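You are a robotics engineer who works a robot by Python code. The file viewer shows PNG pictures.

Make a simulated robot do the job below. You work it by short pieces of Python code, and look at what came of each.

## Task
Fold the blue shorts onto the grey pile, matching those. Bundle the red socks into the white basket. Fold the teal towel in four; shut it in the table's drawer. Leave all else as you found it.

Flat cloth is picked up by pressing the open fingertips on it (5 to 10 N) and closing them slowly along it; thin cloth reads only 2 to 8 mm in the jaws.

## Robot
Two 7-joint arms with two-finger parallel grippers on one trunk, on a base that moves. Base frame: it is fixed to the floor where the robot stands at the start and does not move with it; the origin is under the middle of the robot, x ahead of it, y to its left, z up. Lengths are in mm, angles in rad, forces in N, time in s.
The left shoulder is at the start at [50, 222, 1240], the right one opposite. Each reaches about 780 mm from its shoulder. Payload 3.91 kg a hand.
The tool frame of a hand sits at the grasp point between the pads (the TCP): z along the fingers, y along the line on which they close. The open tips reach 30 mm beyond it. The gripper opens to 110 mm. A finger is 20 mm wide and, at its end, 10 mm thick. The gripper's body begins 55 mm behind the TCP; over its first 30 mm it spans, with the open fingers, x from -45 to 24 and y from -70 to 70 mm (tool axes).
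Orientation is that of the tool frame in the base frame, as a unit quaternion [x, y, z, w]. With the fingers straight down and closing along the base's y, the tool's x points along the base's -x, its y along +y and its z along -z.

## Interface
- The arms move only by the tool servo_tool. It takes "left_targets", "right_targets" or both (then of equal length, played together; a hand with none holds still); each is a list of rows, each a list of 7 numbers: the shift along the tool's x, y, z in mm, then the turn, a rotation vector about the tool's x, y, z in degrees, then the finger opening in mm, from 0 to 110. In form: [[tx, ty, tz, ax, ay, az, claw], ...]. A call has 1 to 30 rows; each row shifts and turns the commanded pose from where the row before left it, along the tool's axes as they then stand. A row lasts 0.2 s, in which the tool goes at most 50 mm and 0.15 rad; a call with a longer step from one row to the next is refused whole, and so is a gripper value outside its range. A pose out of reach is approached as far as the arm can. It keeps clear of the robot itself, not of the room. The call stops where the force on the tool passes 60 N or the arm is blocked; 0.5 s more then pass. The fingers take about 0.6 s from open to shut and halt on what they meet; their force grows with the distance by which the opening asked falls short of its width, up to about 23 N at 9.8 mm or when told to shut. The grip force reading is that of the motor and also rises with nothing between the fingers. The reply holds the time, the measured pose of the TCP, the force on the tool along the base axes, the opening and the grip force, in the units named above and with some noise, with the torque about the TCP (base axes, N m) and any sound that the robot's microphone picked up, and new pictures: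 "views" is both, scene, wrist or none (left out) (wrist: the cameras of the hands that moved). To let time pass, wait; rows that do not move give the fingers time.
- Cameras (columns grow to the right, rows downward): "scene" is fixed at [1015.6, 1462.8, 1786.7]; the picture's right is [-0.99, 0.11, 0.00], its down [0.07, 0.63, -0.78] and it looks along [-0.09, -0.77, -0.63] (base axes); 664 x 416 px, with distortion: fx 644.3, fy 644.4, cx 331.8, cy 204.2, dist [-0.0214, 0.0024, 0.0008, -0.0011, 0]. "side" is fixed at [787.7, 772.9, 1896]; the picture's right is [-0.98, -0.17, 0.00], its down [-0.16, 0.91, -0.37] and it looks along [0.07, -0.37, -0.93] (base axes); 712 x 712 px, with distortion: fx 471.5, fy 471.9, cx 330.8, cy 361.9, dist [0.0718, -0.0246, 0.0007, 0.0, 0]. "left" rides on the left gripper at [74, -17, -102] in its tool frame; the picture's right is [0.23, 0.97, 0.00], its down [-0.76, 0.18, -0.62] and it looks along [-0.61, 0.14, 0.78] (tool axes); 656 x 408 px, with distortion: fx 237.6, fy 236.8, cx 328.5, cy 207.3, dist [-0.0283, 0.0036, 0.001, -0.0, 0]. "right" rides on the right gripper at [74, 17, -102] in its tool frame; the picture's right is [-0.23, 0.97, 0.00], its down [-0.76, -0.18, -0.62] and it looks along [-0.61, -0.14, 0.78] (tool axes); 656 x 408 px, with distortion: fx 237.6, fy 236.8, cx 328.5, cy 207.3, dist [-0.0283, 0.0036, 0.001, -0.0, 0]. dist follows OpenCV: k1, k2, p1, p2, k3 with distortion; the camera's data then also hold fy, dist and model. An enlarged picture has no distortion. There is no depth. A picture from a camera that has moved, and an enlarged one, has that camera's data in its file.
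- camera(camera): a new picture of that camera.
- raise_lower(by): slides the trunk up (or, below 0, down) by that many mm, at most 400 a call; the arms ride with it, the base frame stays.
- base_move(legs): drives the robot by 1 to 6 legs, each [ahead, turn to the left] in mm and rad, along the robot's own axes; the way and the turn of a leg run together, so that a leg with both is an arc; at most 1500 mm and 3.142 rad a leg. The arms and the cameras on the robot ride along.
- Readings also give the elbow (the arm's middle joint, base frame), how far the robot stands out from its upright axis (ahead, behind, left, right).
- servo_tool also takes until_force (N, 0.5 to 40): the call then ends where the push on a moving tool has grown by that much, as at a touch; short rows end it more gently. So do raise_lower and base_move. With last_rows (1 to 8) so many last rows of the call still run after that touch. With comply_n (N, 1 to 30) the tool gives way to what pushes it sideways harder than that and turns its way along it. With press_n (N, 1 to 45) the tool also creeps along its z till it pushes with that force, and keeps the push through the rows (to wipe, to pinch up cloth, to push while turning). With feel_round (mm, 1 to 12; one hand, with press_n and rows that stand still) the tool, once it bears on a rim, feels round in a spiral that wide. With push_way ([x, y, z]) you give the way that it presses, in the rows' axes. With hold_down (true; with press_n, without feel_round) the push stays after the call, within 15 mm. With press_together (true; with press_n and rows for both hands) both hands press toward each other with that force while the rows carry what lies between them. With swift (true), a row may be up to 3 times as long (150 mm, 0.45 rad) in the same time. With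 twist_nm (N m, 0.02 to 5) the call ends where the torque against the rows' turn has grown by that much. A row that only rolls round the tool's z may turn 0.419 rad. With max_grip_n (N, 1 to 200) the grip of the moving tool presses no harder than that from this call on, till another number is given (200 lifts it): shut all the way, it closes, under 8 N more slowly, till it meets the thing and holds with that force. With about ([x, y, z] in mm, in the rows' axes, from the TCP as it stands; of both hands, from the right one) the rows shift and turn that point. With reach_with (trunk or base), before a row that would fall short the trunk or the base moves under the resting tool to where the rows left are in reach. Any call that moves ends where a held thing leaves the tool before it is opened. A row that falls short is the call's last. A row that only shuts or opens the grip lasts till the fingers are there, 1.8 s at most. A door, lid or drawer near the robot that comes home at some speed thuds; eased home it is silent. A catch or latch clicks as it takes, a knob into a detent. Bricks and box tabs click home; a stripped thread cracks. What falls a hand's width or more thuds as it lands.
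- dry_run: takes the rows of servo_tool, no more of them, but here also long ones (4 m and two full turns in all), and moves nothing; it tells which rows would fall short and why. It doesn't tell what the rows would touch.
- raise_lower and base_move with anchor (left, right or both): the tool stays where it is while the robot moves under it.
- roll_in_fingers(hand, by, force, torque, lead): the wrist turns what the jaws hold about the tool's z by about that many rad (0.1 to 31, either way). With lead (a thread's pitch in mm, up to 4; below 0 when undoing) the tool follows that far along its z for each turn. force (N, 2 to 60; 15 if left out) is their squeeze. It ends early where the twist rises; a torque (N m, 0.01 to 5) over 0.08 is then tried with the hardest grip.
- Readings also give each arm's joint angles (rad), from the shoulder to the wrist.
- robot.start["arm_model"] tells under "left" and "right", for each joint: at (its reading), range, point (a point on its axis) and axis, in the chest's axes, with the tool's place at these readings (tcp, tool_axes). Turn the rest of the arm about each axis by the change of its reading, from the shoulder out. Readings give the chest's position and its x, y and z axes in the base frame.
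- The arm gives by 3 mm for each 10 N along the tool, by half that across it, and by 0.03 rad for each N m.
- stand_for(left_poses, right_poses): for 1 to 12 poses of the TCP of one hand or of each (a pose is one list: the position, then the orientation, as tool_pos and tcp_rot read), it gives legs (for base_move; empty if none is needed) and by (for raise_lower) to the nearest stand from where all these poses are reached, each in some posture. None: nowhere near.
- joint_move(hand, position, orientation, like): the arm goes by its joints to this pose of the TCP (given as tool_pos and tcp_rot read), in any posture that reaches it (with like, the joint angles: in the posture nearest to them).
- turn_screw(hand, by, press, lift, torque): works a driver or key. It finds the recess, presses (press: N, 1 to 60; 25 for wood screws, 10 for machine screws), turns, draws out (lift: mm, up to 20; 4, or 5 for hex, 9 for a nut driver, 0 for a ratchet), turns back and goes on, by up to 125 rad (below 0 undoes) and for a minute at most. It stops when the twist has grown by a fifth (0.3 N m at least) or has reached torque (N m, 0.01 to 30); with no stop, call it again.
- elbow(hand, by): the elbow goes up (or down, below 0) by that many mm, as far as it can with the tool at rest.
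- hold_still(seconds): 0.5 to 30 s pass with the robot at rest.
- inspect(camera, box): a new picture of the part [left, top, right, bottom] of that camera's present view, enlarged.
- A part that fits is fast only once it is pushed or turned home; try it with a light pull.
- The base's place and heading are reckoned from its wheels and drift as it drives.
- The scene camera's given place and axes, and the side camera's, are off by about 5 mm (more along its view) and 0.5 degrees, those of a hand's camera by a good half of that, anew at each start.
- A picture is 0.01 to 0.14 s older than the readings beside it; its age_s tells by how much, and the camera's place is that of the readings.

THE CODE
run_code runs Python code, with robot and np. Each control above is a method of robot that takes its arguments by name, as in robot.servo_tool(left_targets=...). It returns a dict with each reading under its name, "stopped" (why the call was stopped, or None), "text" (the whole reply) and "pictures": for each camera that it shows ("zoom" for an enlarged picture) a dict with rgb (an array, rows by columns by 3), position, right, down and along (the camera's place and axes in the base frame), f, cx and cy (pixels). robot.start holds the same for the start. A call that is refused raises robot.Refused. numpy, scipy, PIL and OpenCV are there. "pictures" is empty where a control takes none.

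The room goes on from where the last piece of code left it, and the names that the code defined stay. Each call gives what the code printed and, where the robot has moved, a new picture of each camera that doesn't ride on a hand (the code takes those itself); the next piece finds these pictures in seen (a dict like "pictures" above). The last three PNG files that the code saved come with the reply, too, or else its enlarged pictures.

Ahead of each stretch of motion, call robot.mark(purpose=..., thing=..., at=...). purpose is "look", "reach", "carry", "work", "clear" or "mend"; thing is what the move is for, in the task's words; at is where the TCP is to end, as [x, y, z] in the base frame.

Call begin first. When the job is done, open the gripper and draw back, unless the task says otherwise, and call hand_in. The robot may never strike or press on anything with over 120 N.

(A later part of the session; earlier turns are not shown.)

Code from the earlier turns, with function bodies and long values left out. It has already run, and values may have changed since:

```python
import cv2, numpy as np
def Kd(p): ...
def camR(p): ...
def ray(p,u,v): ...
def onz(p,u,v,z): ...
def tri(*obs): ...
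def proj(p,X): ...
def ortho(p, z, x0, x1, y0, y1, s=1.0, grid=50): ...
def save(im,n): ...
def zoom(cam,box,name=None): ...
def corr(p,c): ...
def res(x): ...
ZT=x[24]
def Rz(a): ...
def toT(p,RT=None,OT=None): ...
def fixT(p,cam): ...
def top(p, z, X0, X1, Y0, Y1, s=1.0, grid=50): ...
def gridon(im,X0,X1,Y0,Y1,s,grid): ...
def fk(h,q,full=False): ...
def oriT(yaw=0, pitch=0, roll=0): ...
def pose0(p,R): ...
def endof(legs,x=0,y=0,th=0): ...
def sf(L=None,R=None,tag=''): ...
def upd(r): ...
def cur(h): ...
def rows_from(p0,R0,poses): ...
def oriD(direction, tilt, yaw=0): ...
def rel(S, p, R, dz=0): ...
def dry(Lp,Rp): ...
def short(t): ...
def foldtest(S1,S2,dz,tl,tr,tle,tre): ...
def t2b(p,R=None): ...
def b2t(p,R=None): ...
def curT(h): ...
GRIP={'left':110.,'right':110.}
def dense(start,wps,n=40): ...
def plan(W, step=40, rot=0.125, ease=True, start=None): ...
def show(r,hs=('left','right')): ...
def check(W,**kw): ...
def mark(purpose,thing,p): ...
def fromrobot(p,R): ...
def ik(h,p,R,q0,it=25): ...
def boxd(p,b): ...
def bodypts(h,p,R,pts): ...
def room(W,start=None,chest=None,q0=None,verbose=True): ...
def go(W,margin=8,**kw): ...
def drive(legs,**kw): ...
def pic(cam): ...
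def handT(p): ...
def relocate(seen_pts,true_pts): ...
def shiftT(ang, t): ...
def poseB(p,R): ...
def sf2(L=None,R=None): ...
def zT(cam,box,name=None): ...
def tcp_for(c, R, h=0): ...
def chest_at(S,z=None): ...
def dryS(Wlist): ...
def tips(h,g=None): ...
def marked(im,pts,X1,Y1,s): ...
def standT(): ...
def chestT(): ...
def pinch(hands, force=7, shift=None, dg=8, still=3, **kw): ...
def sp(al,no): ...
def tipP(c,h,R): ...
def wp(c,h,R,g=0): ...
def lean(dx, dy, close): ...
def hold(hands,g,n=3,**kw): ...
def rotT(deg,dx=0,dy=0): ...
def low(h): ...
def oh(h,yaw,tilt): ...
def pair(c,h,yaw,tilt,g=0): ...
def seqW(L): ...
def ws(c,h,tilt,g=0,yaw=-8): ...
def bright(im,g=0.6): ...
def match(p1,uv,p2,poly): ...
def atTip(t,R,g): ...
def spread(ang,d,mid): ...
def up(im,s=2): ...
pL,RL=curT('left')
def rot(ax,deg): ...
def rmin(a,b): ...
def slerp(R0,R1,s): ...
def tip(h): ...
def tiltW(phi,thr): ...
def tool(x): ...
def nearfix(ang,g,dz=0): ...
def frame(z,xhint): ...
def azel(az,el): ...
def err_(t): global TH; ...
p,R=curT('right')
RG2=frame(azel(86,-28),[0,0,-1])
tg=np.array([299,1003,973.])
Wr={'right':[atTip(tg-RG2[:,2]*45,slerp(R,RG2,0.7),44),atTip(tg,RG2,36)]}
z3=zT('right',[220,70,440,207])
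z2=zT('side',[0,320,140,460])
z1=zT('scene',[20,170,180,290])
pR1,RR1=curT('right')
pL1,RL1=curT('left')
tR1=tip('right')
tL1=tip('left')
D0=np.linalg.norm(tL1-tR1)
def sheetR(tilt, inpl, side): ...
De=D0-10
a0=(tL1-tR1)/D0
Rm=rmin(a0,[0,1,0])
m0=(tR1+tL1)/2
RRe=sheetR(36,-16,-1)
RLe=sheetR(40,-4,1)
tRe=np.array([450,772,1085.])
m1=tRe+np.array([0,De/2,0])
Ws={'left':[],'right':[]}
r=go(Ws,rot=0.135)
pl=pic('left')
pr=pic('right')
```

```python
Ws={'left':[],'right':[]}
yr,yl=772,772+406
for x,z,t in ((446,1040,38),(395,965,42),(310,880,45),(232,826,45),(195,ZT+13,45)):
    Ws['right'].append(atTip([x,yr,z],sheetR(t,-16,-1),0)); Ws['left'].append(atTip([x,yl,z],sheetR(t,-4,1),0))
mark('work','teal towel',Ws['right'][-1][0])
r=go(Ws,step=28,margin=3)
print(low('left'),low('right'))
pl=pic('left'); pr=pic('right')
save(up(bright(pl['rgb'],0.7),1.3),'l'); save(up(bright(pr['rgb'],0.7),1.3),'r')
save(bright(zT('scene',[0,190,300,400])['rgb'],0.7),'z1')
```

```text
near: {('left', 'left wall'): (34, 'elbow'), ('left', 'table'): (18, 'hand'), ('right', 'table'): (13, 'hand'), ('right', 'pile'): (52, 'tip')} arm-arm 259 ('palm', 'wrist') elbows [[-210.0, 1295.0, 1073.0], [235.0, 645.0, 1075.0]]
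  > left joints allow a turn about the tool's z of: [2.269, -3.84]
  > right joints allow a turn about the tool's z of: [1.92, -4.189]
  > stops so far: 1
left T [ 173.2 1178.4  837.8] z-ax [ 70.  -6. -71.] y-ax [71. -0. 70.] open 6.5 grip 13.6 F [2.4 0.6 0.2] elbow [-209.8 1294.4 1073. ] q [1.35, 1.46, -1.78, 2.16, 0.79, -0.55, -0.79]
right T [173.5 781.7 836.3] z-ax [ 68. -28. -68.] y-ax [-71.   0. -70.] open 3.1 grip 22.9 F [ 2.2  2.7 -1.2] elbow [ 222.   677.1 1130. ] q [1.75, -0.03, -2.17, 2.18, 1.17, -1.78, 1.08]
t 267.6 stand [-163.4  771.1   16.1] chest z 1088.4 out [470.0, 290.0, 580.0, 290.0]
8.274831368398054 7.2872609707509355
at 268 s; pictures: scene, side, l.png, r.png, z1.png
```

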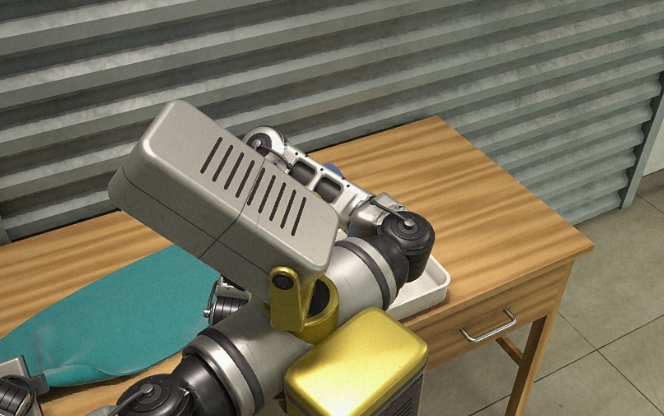

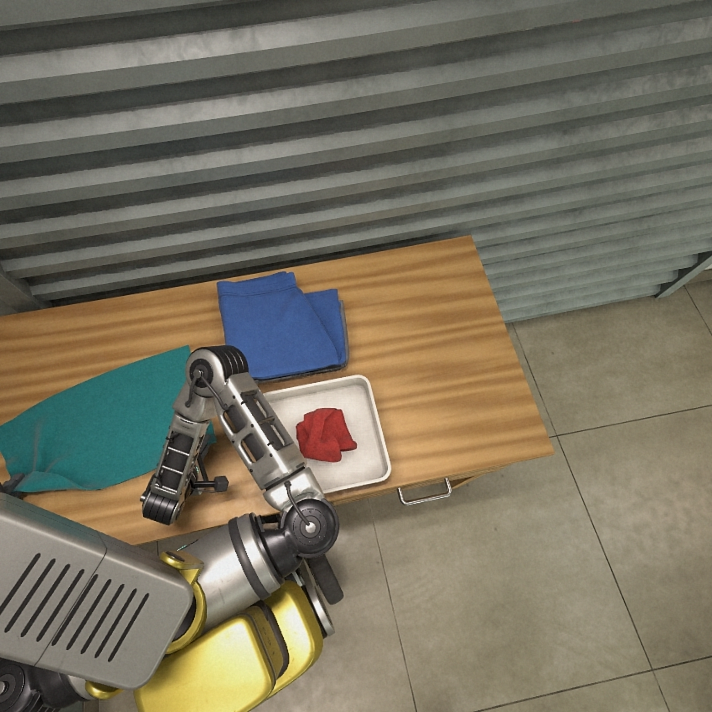

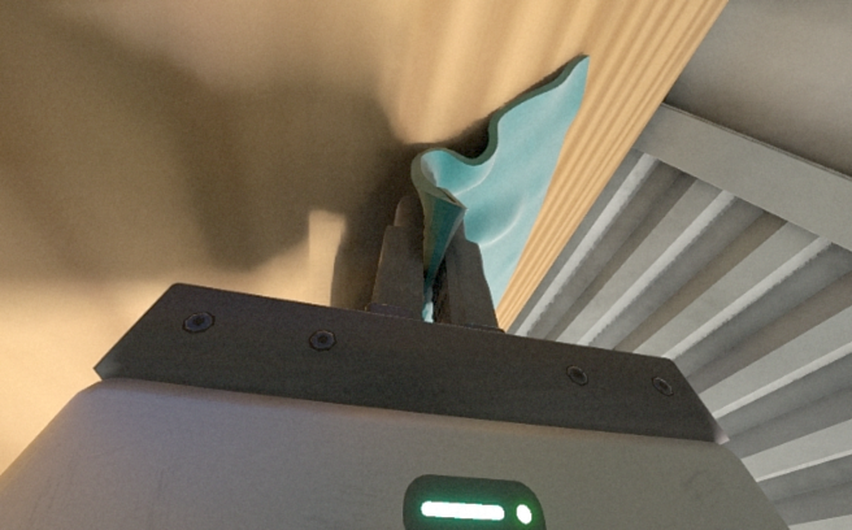

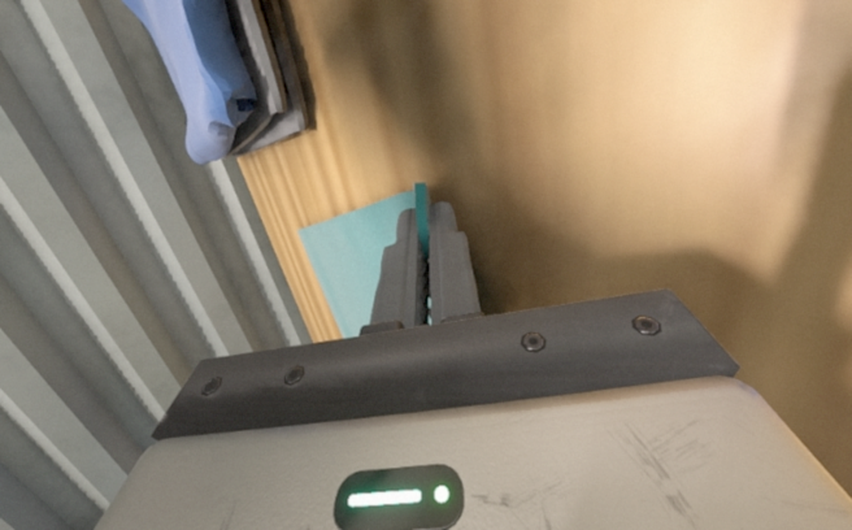

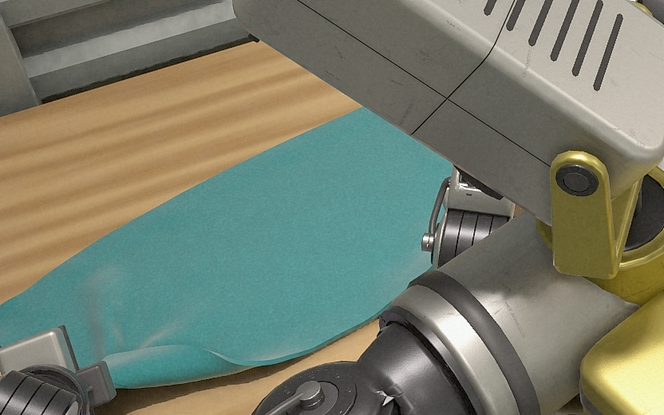

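```python
zs=zT('side',[0,300,240,540])
save(bright(zs['rgb'],0.7),'z2')
im=top(zs,ZT+3,100,520,700,1260,1.6); save(bright(im,0.7),'t')
pl=zT('left',[280,20,480,270]); save(bright(pl['rgb'],0.6),'l')
for h in ('left','right'): print(h,np.round(tips(h)))
```

```text
left [[ 188. 1176.  811.]
 [ 200. 1176.  822.]]
right [[198. 773. 820.]
 [189. 773. 811.]]
at 268 s; pictures: z2.png, t.png, l.png
```

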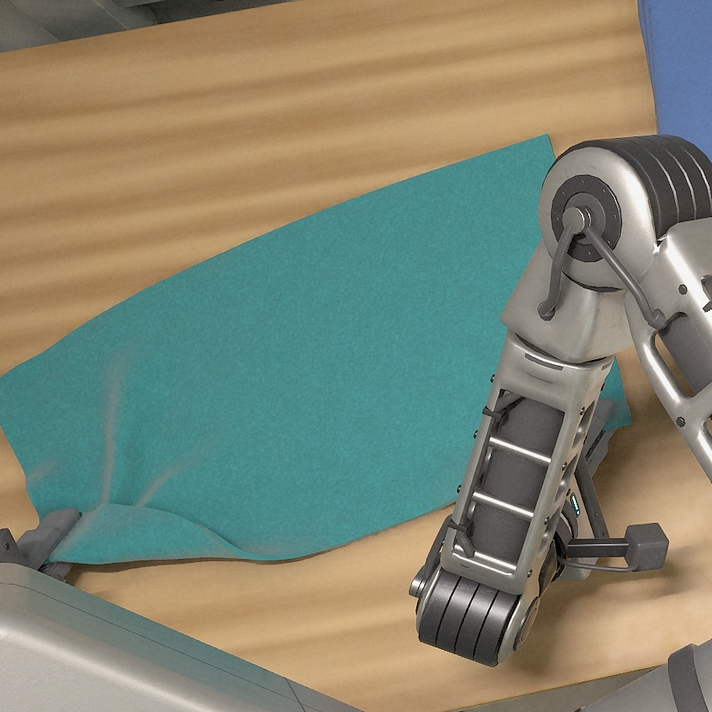

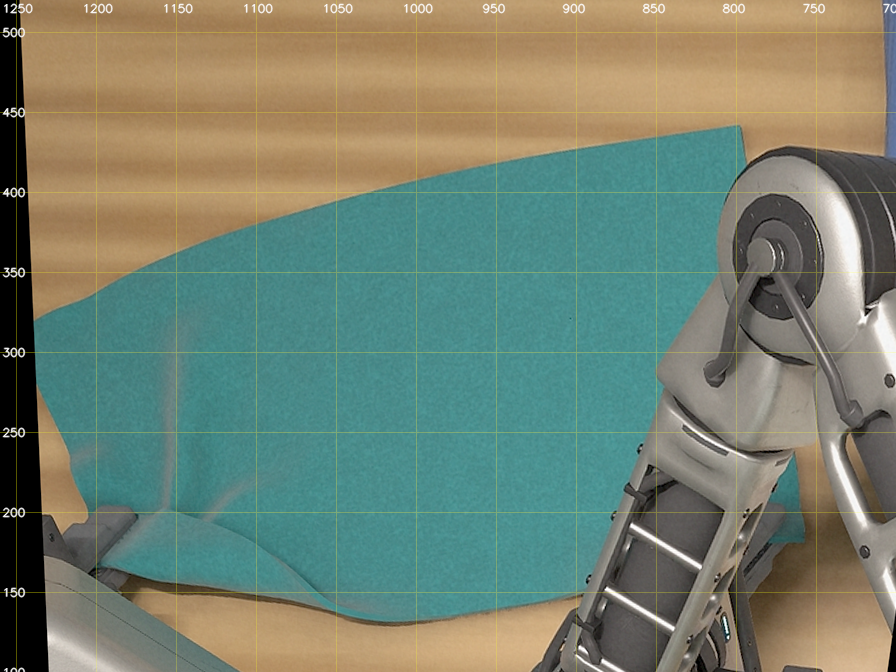

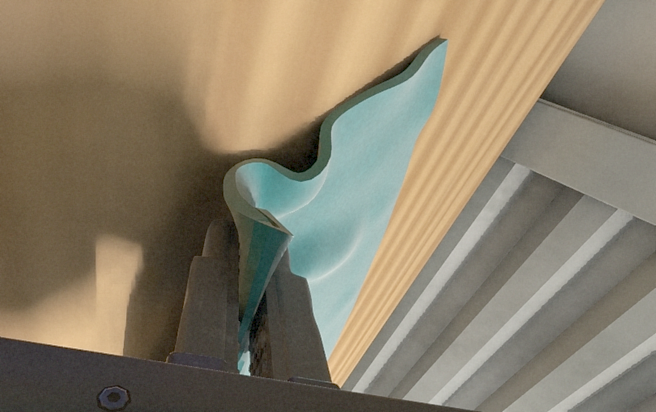

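```python
Ws={'left':[],'right':[]}
for h,sg,g,g0 in (('left',1,52,6.5),('right',-1,30,3)):
    p,R=curT(h); upv=R[:,1]*sg
    p1=p+upv*(g-g0)/2
    Ws[h].append((p1,R,g))
    Ws[h].append((p1-R[:,2]*22+np.array([-24,0,0]),R,g))
    Rn=sheetR(25,-4 if h=='right' else 0,sg)
    Ws[h].append(atTip([190 if h=='left' else 215,1180 if h=='left' else 785,ZT+95],Rn,60))
    Rn=sheetR(12,0,sg)
    Ws[h].append(atTip([228 if h=='left' else 290,1180 if h=='left' else 805,ZT+125],Rn,70))
mark('clear','teal towel',Ws['right'][-1][0])
r=go(Ws,step=30,margin=3)
zs=zT('side',[0,300,240,540])
im=top(zs,ZT+3,60,520,700,1260,1.6); save(bright(im,0.7),'t')
pl=pic('left'); pr=pic('right')
save(up(bright(pl['rgb'],0.7),1.3),'l'); save(up(bright(pr['rgb'],0.7),1.3),'r')
```

```text
near: {('left', 'left wall'): (33, 'elbow'), ('left', 'table'): (46, 'hand'), ('right', 'table'): (32, 'hand')} arm-arm 252 ('palm', 'wrist') elbows [[-86.0, 1282.0, 1111.0], [228.0, 518.0, 1171.0]]
  > left joints allow a turn about the tool's z of: [1.745, -4.014]
  > right joints allow a turn about the tool's z of: [2.967, -2.967]
  > stops so far: 1
left T [ 221.5 1181.2  956.3] z-ax [ 21.  -1. -98.] y-ax [98. -0. 21.] open 68.8 grip 0.2 F [ 0.9 -1.2 -0.3] elbow [ -88.6 1282.7 1113. ] q [1.71, 1.05, -1.58, 1.75, 1.57, -1.47, -1.15]
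right T [284.3 804.7 956.7] z-ax [ 21.   0. -98.] y-ax [-98.  -0. -21.] open 69.8 grip 0.0 F [ 0.2  3.2 -1.6] elbow [ 224.7  518.9 1183. ] q [1.94, 0.51, -1.83, 1.86, 1.65, -1.41, 0.03]
t 270.3 stand [-163.4  771.1   16.1] chest z 1090.1 out [530.0, 290.0, 530.0, 410.0]
at 270 s; pictures: scene, side, t.png, l.png, r.png
```

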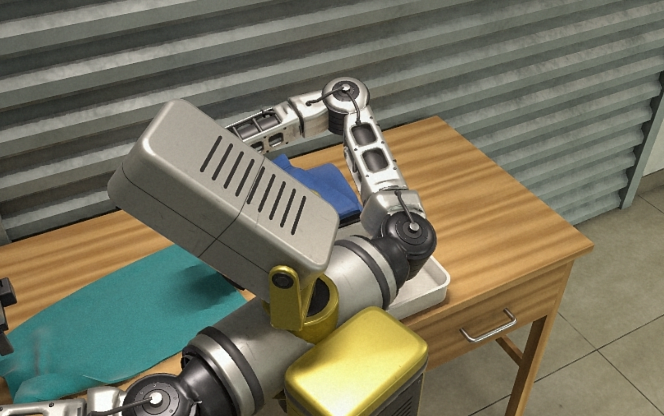

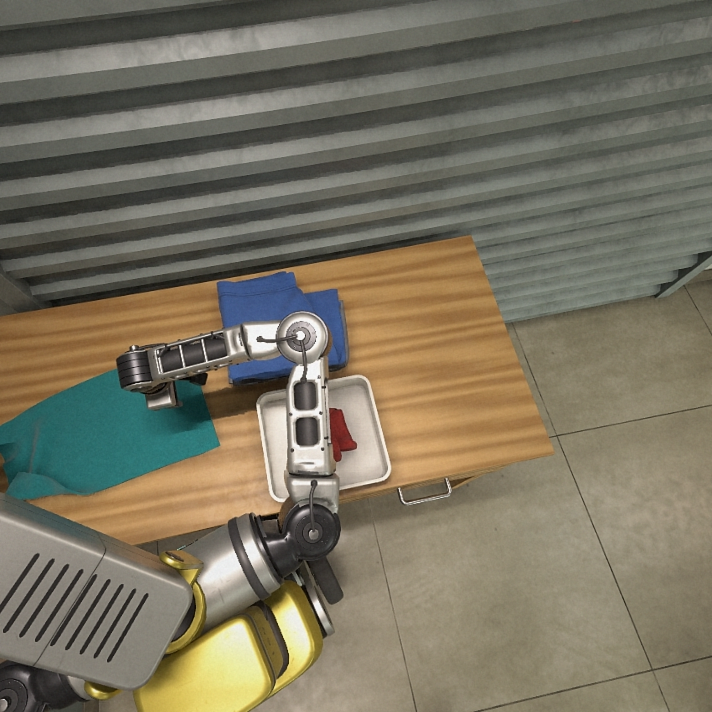

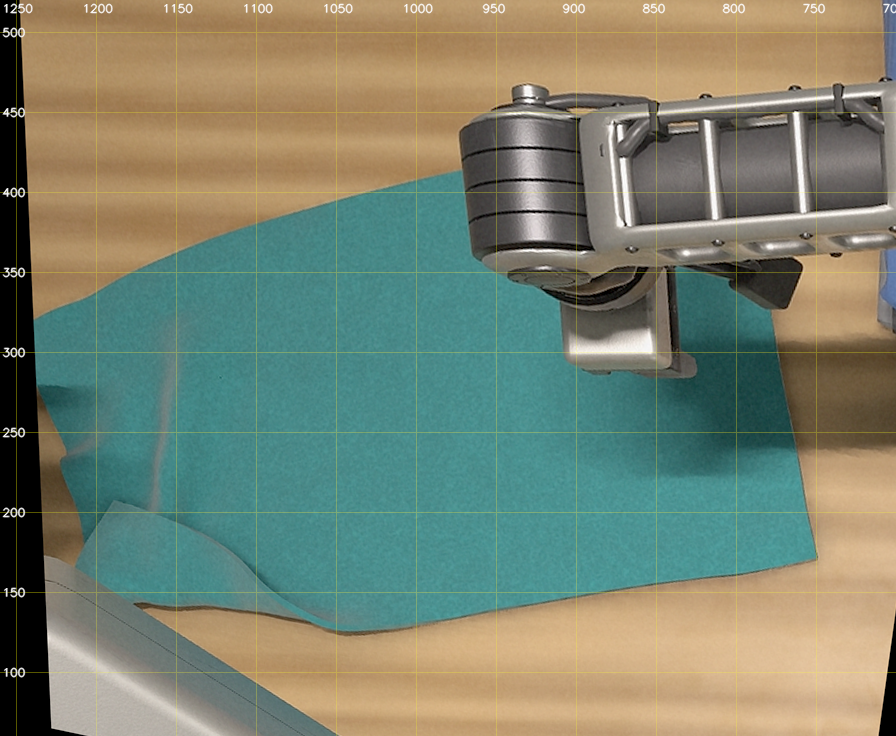

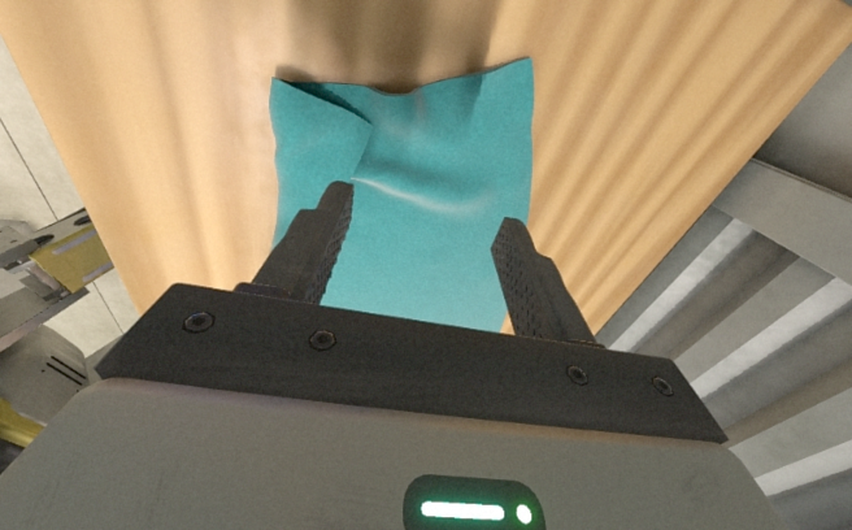

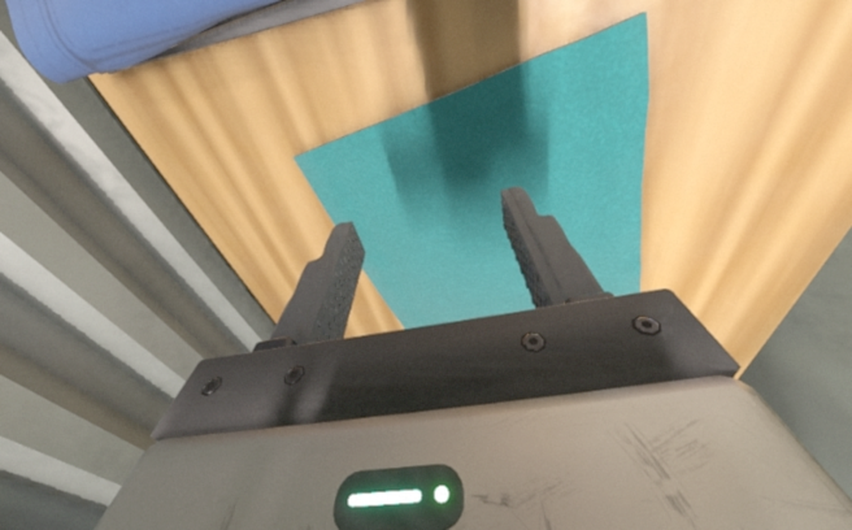

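```python
zl=zT('left',[190,25,430,175]); save(bright(zl['rgb'],0.7),'l')
zs=zT('side',[0,400,120,520]); save(bright(zs['rgb'],0.7),'z2')
print('B',onz(pr,646/1.3,12/1.3,ZT+4),'A',onz(pr,295/1.3,157/1.3,ZT+4),'D',onz(pl,531/1.3,57/1.3,ZT+4),'foldend',onz(pl,272/1.3,78/1.3,ZT+10))
iml=top(pl,ZT+4,40,420,1000,1300,2); imr=top(pr,ZT+4,120,500,700,1000,2)
save(bright(np.hstack([iml,imr]),0.7),'t')
```

```text
B [1032.1  584.7  806. ] A [1164.5  345.8  806. ] D [1556.2  619.1  806. ] foldend [1454.  767.  812.]
at 270 s; pictures: l.png, z2.png, t.png
```

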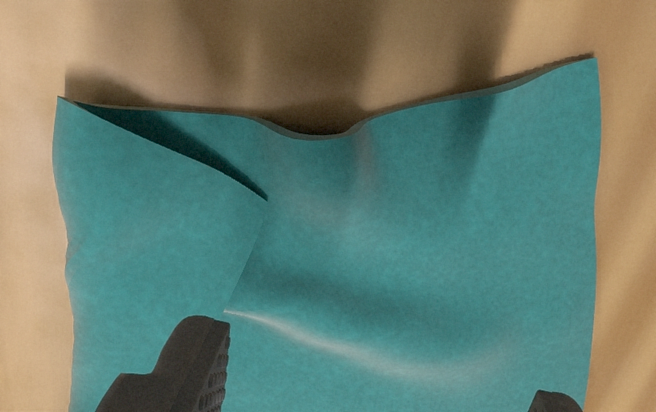

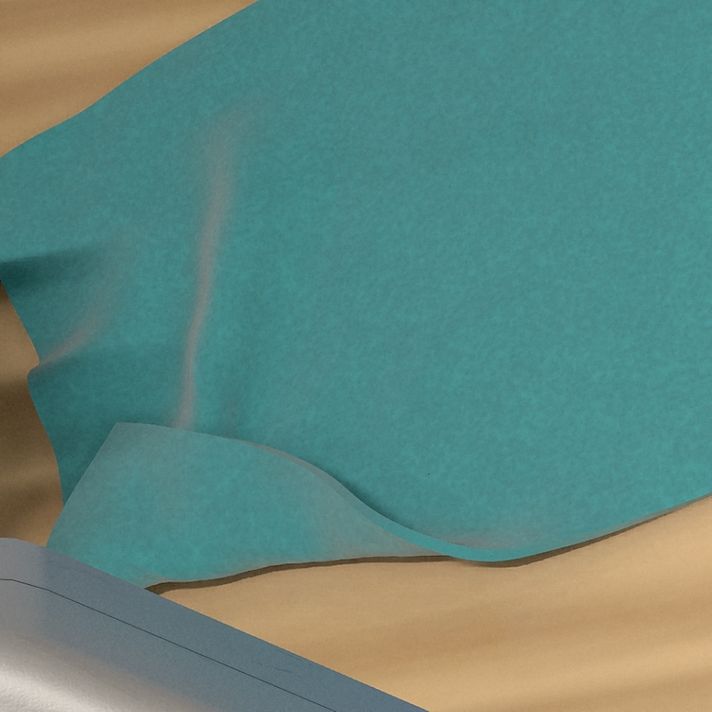

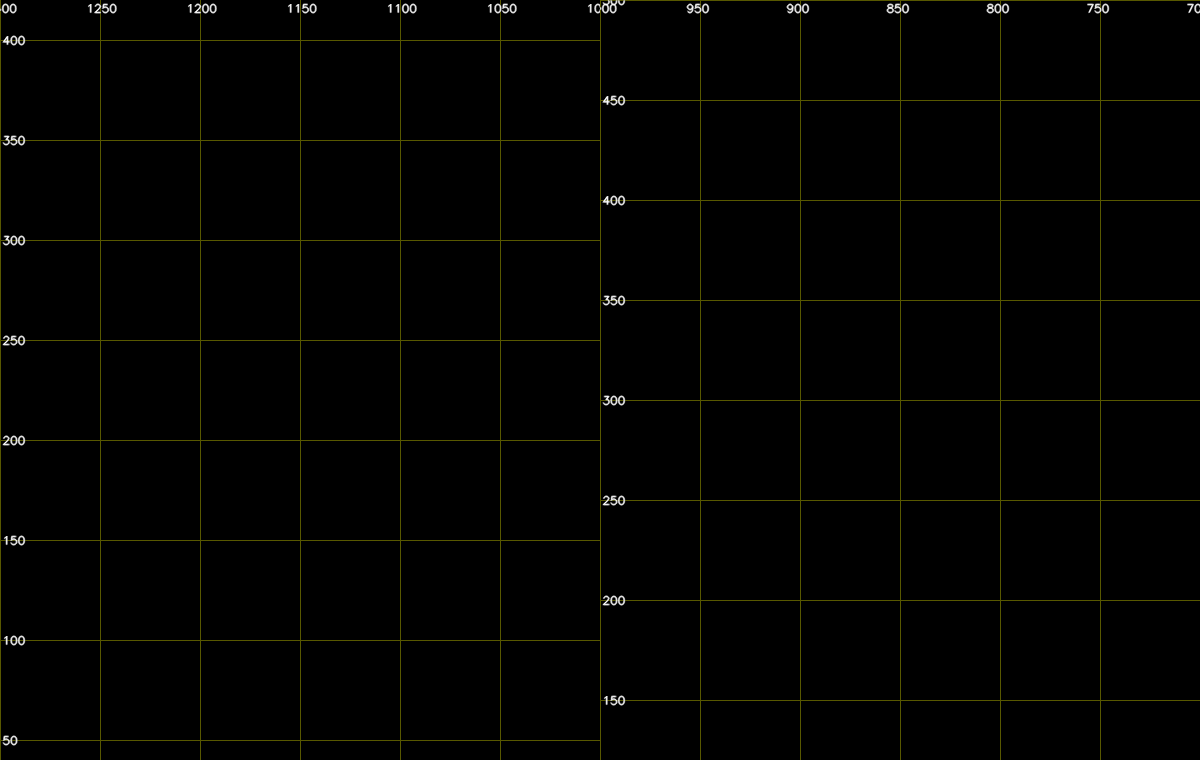

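```python
def hT(h): return handT(pic(h))
pl=hT('left'); pr=hT('right')
print('B',onz(pr,646/1.3,12/1.3,ZT+4),'A',onz(pr,295/1.3,157/1.3,ZT+4),'D',onz(pl,531/1.3,57/1.3,ZT+4),'foldend',onz(pl,272/1.3,78/1.3,ZT+10))
print('C',tri((zl,267,199),(zs,116,424)),'ridge',tri((zl,226,312),(zs,182,427)),'ripple',tri((zl,368,120),(zs,0,275)),tri((zl,310,138),(zs,30,372)))
iml=top(pl,ZT+4,60,500,1000,1300,2); imr=top(pr,ZT+4,60,500,700,1000,2)
save(bright(np.hstack([iml,imr]),0.7),'t')
```

```text
B [171.2 750.6 806. ] A [440.7 794.5 806. ] D [ 315.9 1255.6  806. ] foldend [ 142.2 1209.4  812. ]
C (array([ 207.9, 1189.3,  804.3]), [1.1, 1.1]) ridge (array([ 195.5, 1153.1,  825.3]), [0.8, 0.8]) ripple (array([ 251.2, 1221.3,  825.4]), [15.0, 15.0]) (array([ 224. , 1213.2,  819.1]), [4.8, 4.8])
at 270 s; pictures: t.png
```

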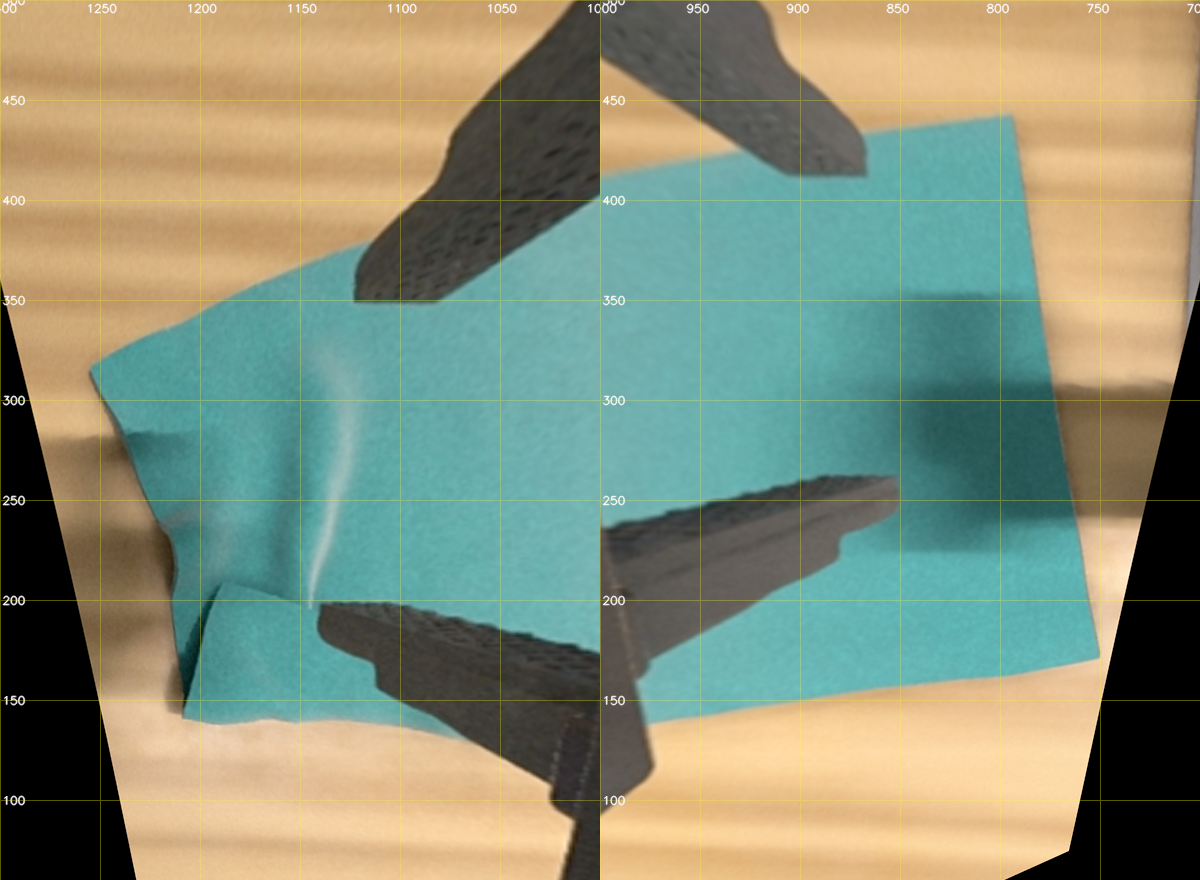

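```python
def nearTip(xyz,R,g,sg=1):
    return (np.array(xyz,float)-30*R[:,2]+sg*(g/2+5)*R[:,1],R,g)
pR,RRc=curT('right')
Rb=rot([0,0,1],-12)@sheetR(14,0,1)
RLp=rot([0,0,1],16)@sheetR(2,0,1); RRp=rot([0,0,1],9.3)@sheetR(2,0,-1)
Wl=[nearTip([213,1118,ZT+42],Rb,64),nearTip([207,1114,ZT+9],Rb,64),nearTip([150,1138,ZT+8],Rb,64),nearTip([82,1176,ZT+8],Rb,64),nearTip([80,1182,ZT+36],Rb,64),atTip([196,1186,ZT+85],RLp,70)]
Wrr=[(pR,RRc,70)]*5+[atTip([298,817,ZT+75],RRp,70)]
mark('work','teal towel',Wl[3][0])
r=go({'left':Wl,'right':Wrr},step=26,margin=2)
zs=zT('side',[0,300,240,540])
im=top(zs,ZT+3,40,500,700,1260,1.6); save(bright(im,0.7),'t')
pl=hT('left'); pr=hT('right')
save(up(bright(pl['rgb'],0.7),1.5),'l')
iml=top(pl,ZT+4,40,480,1000,1300,2); imr=top(pr,ZT+4,40,480,700,1000,2)
save(bright(np.hstack([iml,imr]),0.7),'t2')
```

```text
near: {('left', 'left wall'): (33, 'elbow')} arm-arm 216 ('palm', 'palm') elbows [[-83.0, 1281.0, 1102.0], [237.0, 536.0, 1146.0]]
  > left joints allow a turn about the tool's z of: [2.094, -3.84]
  > right joints allow a turn about the tool's z of: [3.316, -2.618]
  > stops so far: 1
left T [ 194.6 1185.4  916.9] z-ax [   3.    1. -100.] y-ax [96. 28.  3.] open 69.8 grip 0.0 F [ 0.5 -0.4 -2.1] elbow [ -83.6 1282.  1101. ] q [1.64, 1.04, -1.61, 1.73, 1.59, -1.56, -0.87]
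right T [297.  817.  906.6] z-ax [   4.    1. -100.] y-ax [-99. -16.  -4.] open 69.8 grip 0.1 F [-1.4  2.  -2.1] elbow [ 236.5  537.  1147.9] q [1.8, 0.46, -1.85, 1.67, 1.73, -1.37, -0.27]
t 274.4 stand [-163.6  771.2   16.1] chest z 1089.4 out [510.0, 290.0, 530.0, 400.0]
at 274 s; pictures: scene, side, t.png, l.png, t2.png
```

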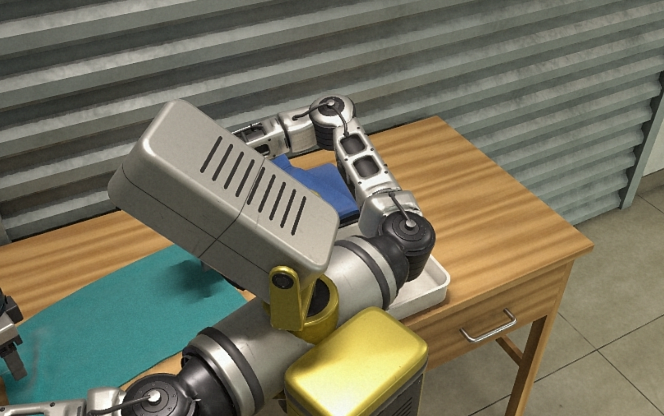

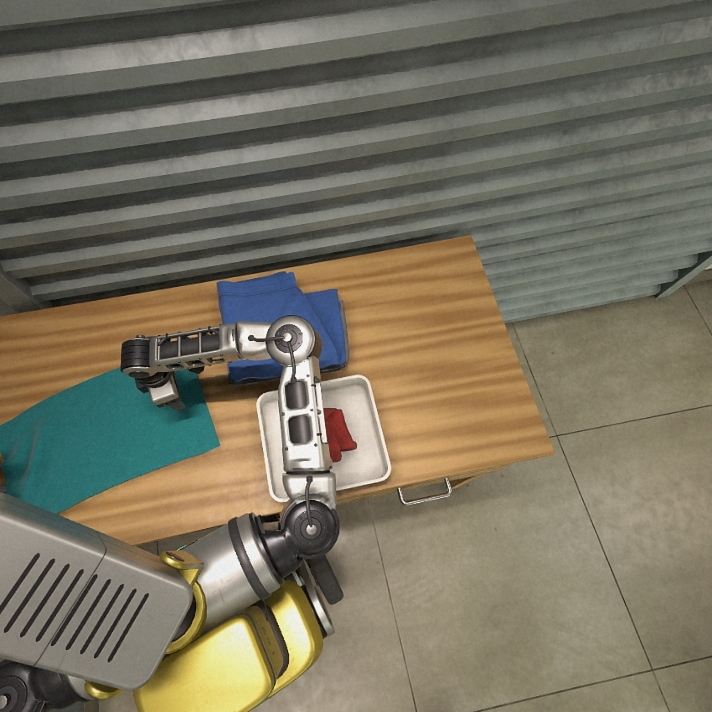

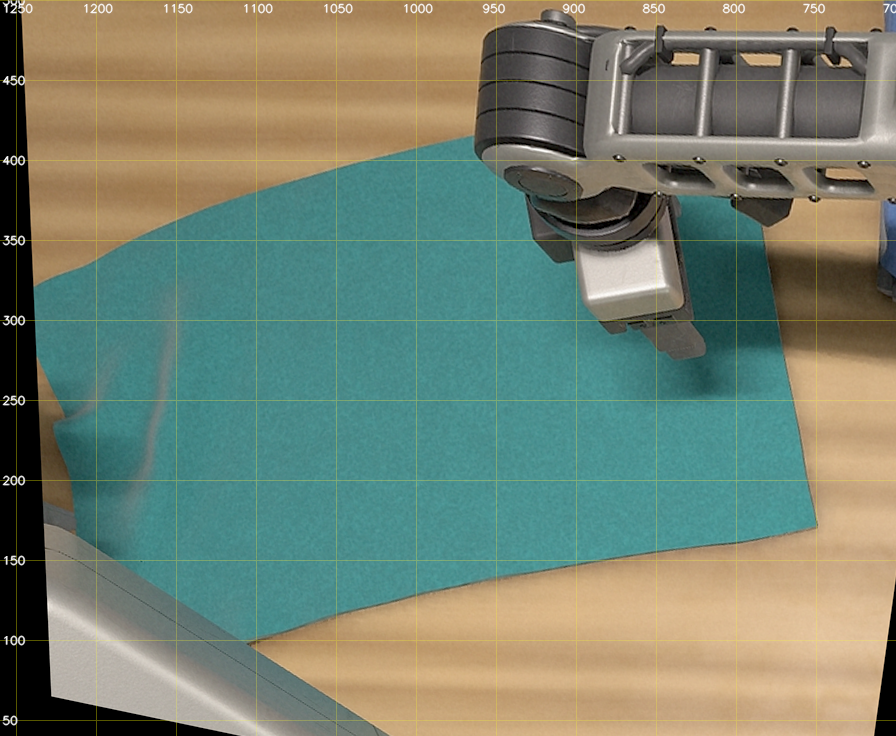

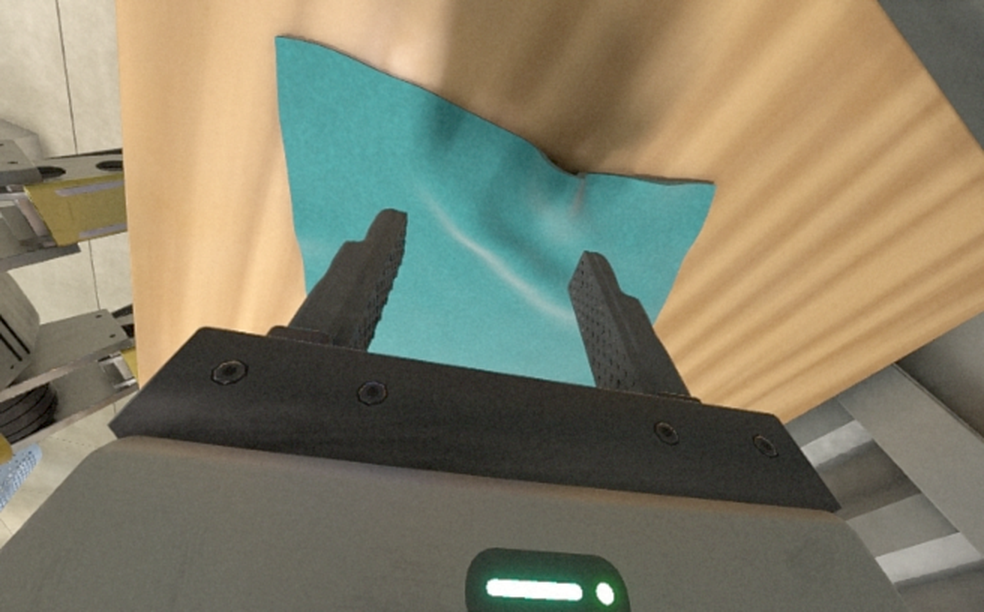

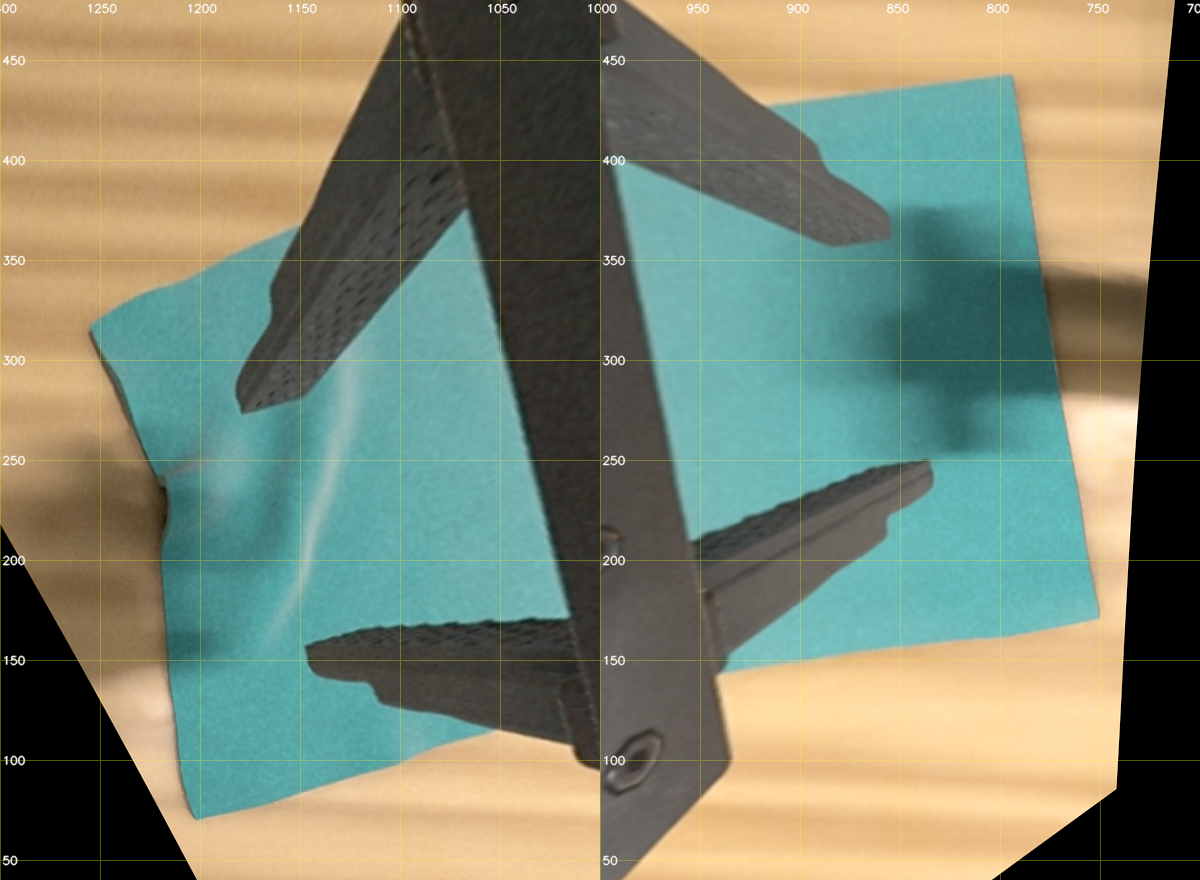

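```python
RLp=rot([0,0,1],14)@sheetR(0,0,1); RRp=rot([0,0,1],9.3)@sheetR(0,0,-1)
cL=np.array([215,1186.]); cR=np.array([299,815.])
Ws={'left':[atTip([*cL,ZT+30],RLp,58),atTip([*cL,ZT+9],RLp,58)],'right':[atTip([*cR,ZT+30],RRp,58),atTip([*cR,ZT+9],RRp,58)]}
mark('reach','teal towel',Ws['right'][-1][0])
r=go(Ws,step=25,margin=2)
r=pinch(['left','right'],force=7)
pl=hT('left'); pr=hT('right')
save(up(bright(pl['rgb'],0.7),1.3),'l'); save(up(bright(pr['rgb'],0.7),1.3),'r')
zs=zT('side',[0,300,240,540])
im=top(zs,ZT+3,40,500,700,1260,1.6); save(bright(im,0.7),'t')
```

```text
near: {('left', 'left wall'): (56, 'elbow')} arm-arm 270 ('palm', 'palm') elbows [[-57.0, 1271.0, 1075.0], [242.0, 544.0, 1113.0]]
  > left joints allow a turn about the tool's z of: [1.92, -3.84]
  > right joints allow a turn about the tool's z of: [3.316, -2.618]
  > stops so far: 1
left T [ 214.8 1186.4  840.5] z-ax [  -0.    1. -100.] y-ax [97. 24. -0.] open 56.4 grip 0.1 F [-0.4  1.4  0.7] elbow [ -56.6 1271.2 1073. ] q [1.49, 0.94, -1.65, 1.59, 1.52, -1.43, -0.95]
right T [299.  814.7 841.1] z-ax [  -1.   -0. -100.] y-ax [-99. -16.   1.] open 57.0 grip 0.1 F [ 1.2  2.2 -1.7] elbow [ 242.3  544.4 1114. ] q [1.68, 0.44, -1.91, 1.62, 1.67, -1.28, -0.3]
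t 275.9 stand [-163.5  771.1   16.1] chest z 1089.3 out [540.0, 290.0, 520.0, 400.0]
  > left_mean force: [1.68, -0.29, 6.36]
  > right_mean force: [2.84, 1.07, 6.46]
  > left joints allow a turn about the tool's z of: [1.92, -3.84]
  > right joints allow a turn about the tool's z of: [3.316, -2.618]
  > stops so far: 1
left T [ 215.1 1186.   834.3] z-ax [   1.    0. -100.] y-ax [97. 24.  1.] open 7.8 grip 17.1 F [1.1 1.4 6. ] elbow [ -57.6 1271.6 1069. ] q [1.47, 0.94, -1.65, 1.59, 1.5, -1.41, -0.95]
right T [299.  815.3 833.8] z-ax [   0.    0. -100.] y-ax [-99. -16.  -0.] open 8.7 grip 4.5 F [-0.5  2.7  8.3] elbow [ 242.7  545.4 1108. ] q [1.66, 0.43, -1.91, 1.61, 1.64, -1.26, -0.3]
t 285.4 stand [-164.4  770.7   16.1] chest z 1089.3 out [530.0, 290.0, 520.0, 400.0]
left tip low z over table 2.3
right tip low z over table 1.8
at 285 s; pictures: scene, side, l.png, r.png, t.png
```

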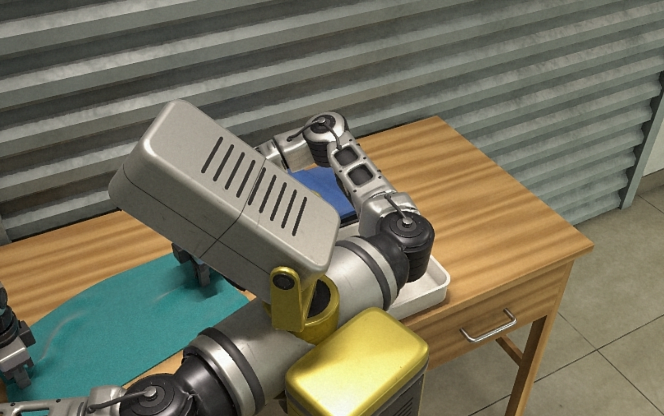

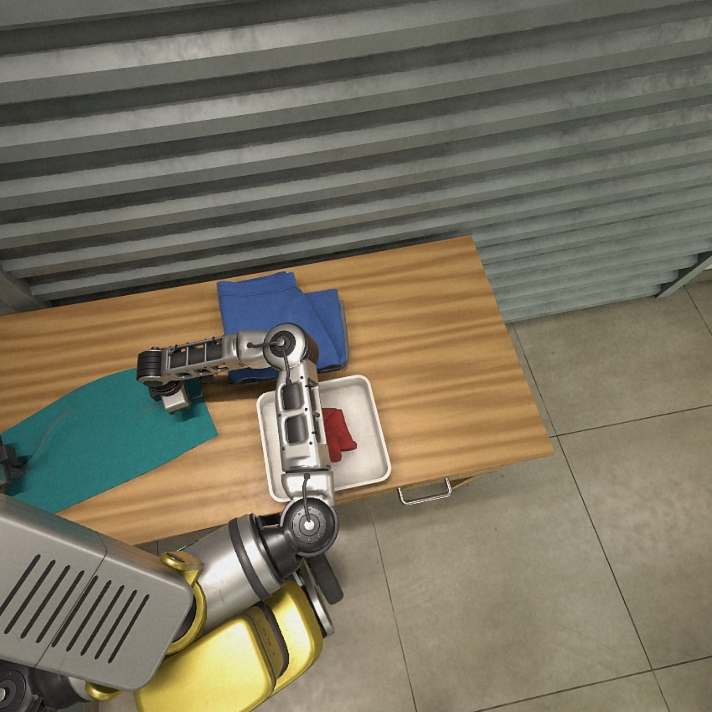

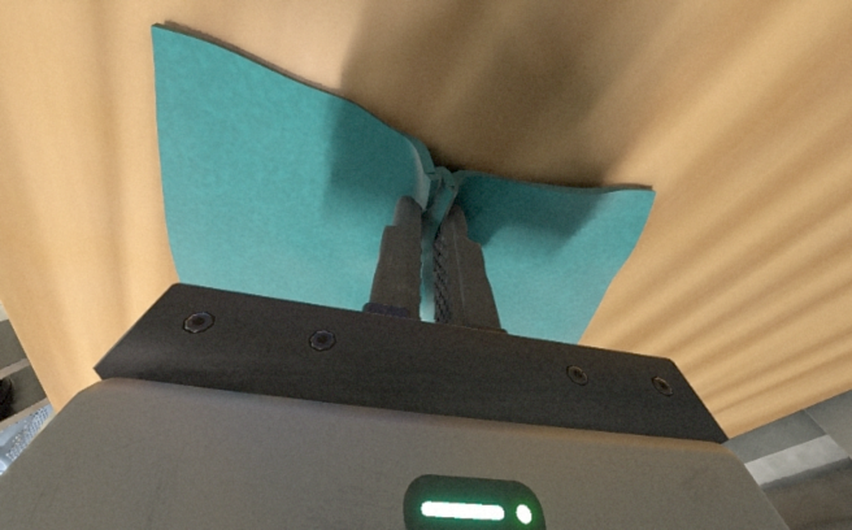

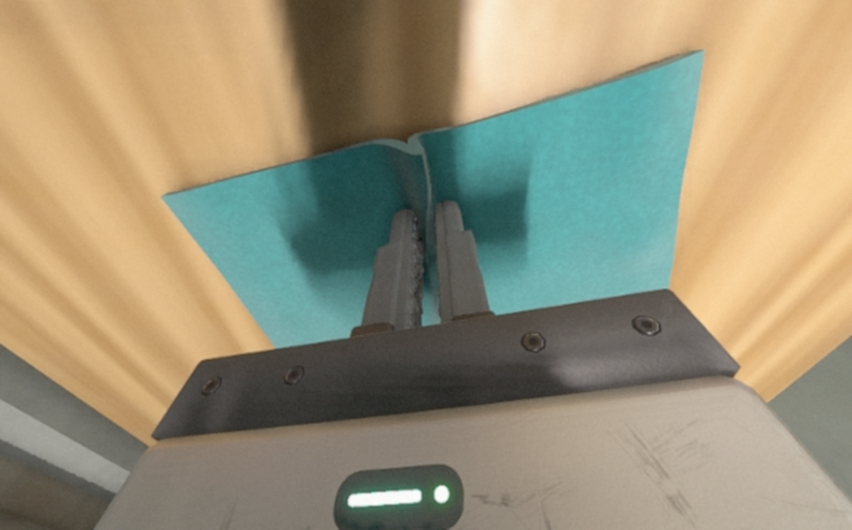

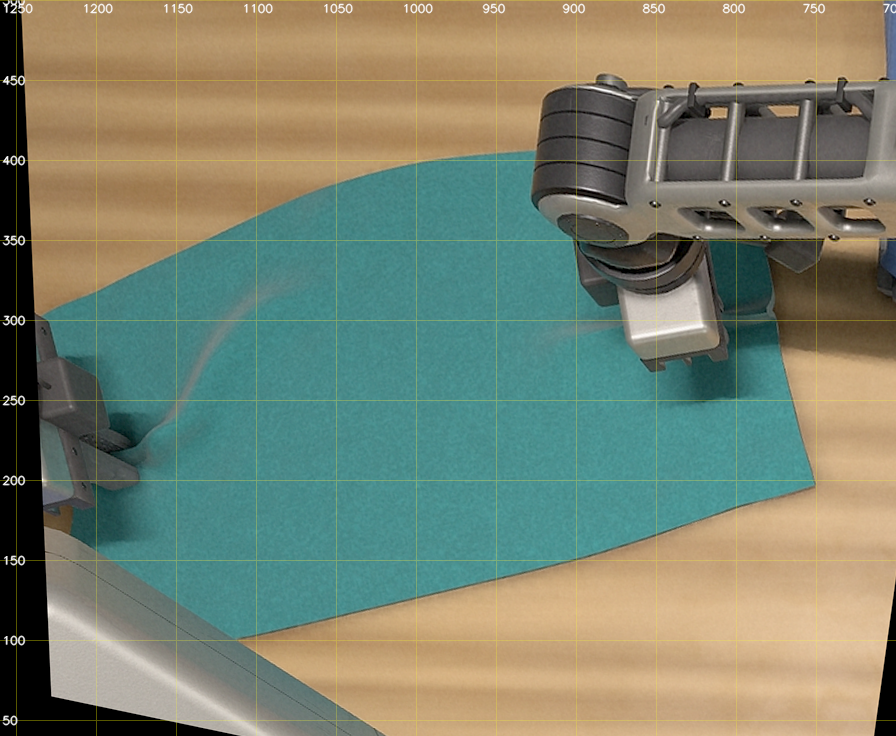

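```python
for pc,h,pts_ in ((pl,'left',[(152,25),(655,190),(168,240),(600,305)]),(pr,'right',[(702,51),(163,195),(675,260),(240,305)])):
    t=tip(h); q=[onz(pc,u/1.3,v/1.3,ZT+4) for u,v in pts_]
    print(h,np.round(t),np.round(q))
    for i in (0,1):
        d=q[i+2]-q[i]; d/=np.linalg.norm(d); print('  dist to edge',abs(np.cross(d[:2],(t-q[i])[:2])).round(1),'corner',np.linalg.norm((t-q[i])[:2]).round(1))
tL=tip('left'); tR=tip('right'); print(np.linalg.norm(tL-tR))
def pairT(cx,cy,z,yaw,d,tilt,g=0):
    ax=rot([0,0,1],yaw)@np.array([0,1,0.]); c=np.array([cx,cy,z])
    return {'left':atTip(c+ax*d/2,rot([0,0,1],yaw)@sheetR(tilt,0,1),g),'right':atTip(c-ax*d/2,rot([0,0,1],yaw)@sheetR(tilt,0,-1),g)}
m=(tL+tR)/2
L=[pairT(m[0]+2,m[1],ZT+35,12.5,382,0),pairT(m[0]+25,m[1]-3,ZT+120,9,387,3),pairT(365,990,ZT+185,3,390,10)]
Ws={h:[x[h] for x in L] for h in ('left','right')}
mark('work','teal towel',Ws['right'][-1][0])
r=go(Ws,step=30,margin=-2)
pl=hT('left'); pr=hT('right')
save(up(bright(pl['rgb'],0.7),1.3),'l'); save(up(bright(pr['rgb'],0.7),1.3),'r')
save(bright(zT('scene',[0,150,300,350])['rgb'],0.7),'z1')
```

```text
left [ 215. 1186.  804.] [[  96. 1214.  806.]
 [ 300. 1250.  806.]
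 [ 100. 1119.  806.]
 [ 334. 1183.  806.]]
  dist to edge 117.9 corner 122.5
  dist to edge 104.6 corner 106.1
right [299. 815. 804.] [[197. 752. 806.]
 [420. 791. 806.]
 [168. 846. 806.]
 [416. 864. 806.]]
  dist to edge 116.1 corner 120.0
  dist to edge 119.3 corner 123.2
380.10611827175677
near: {('left', 'left wall'): (59, 'elbow')} arm-arm 273 ('palm', 'palm') elbows [[35.0, 1200.0, 1140.0], [222.0, 529.0, 1192.0]]
  > left joints allow a turn about the tool's z of: [1.571, -4.363]
  > right joints allow a turn about the tool's z of: [3.665, -2.618]
  > stops so far: 1
left T [ 350.4 1184.6 1011.9] z-ax [ 16.   1. -99.] y-ax [98.  5. 16.] open 6.8 grip 15.4 F [ 1.9  0.3 -1.7] elbow [  37.9 1200.1 1137. ] q [1.74, 0.53, -1.5, 0.93, 1.57, -1.62, -1.39]
right T [ 370.8  794.3 1011.4] z-ax [ 17.   1. -99.] y-ax [-98.  -5. -17.] open 4.3 grip 21.3 F [-2.7  1.7 -1.7] elbow [ 223.6  527.8 1189. ] q [1.96, 0.48, -1.79, 1.46, 1.76, -1.52, -0.39]
t 288.0 stand [-163.6  771.2   16.1] chest z 1090.0 out [660.0, 290.0, 420.0, 410.0]
at 289 s; pictures: scene, side, l.png, r.png, z1.png
```

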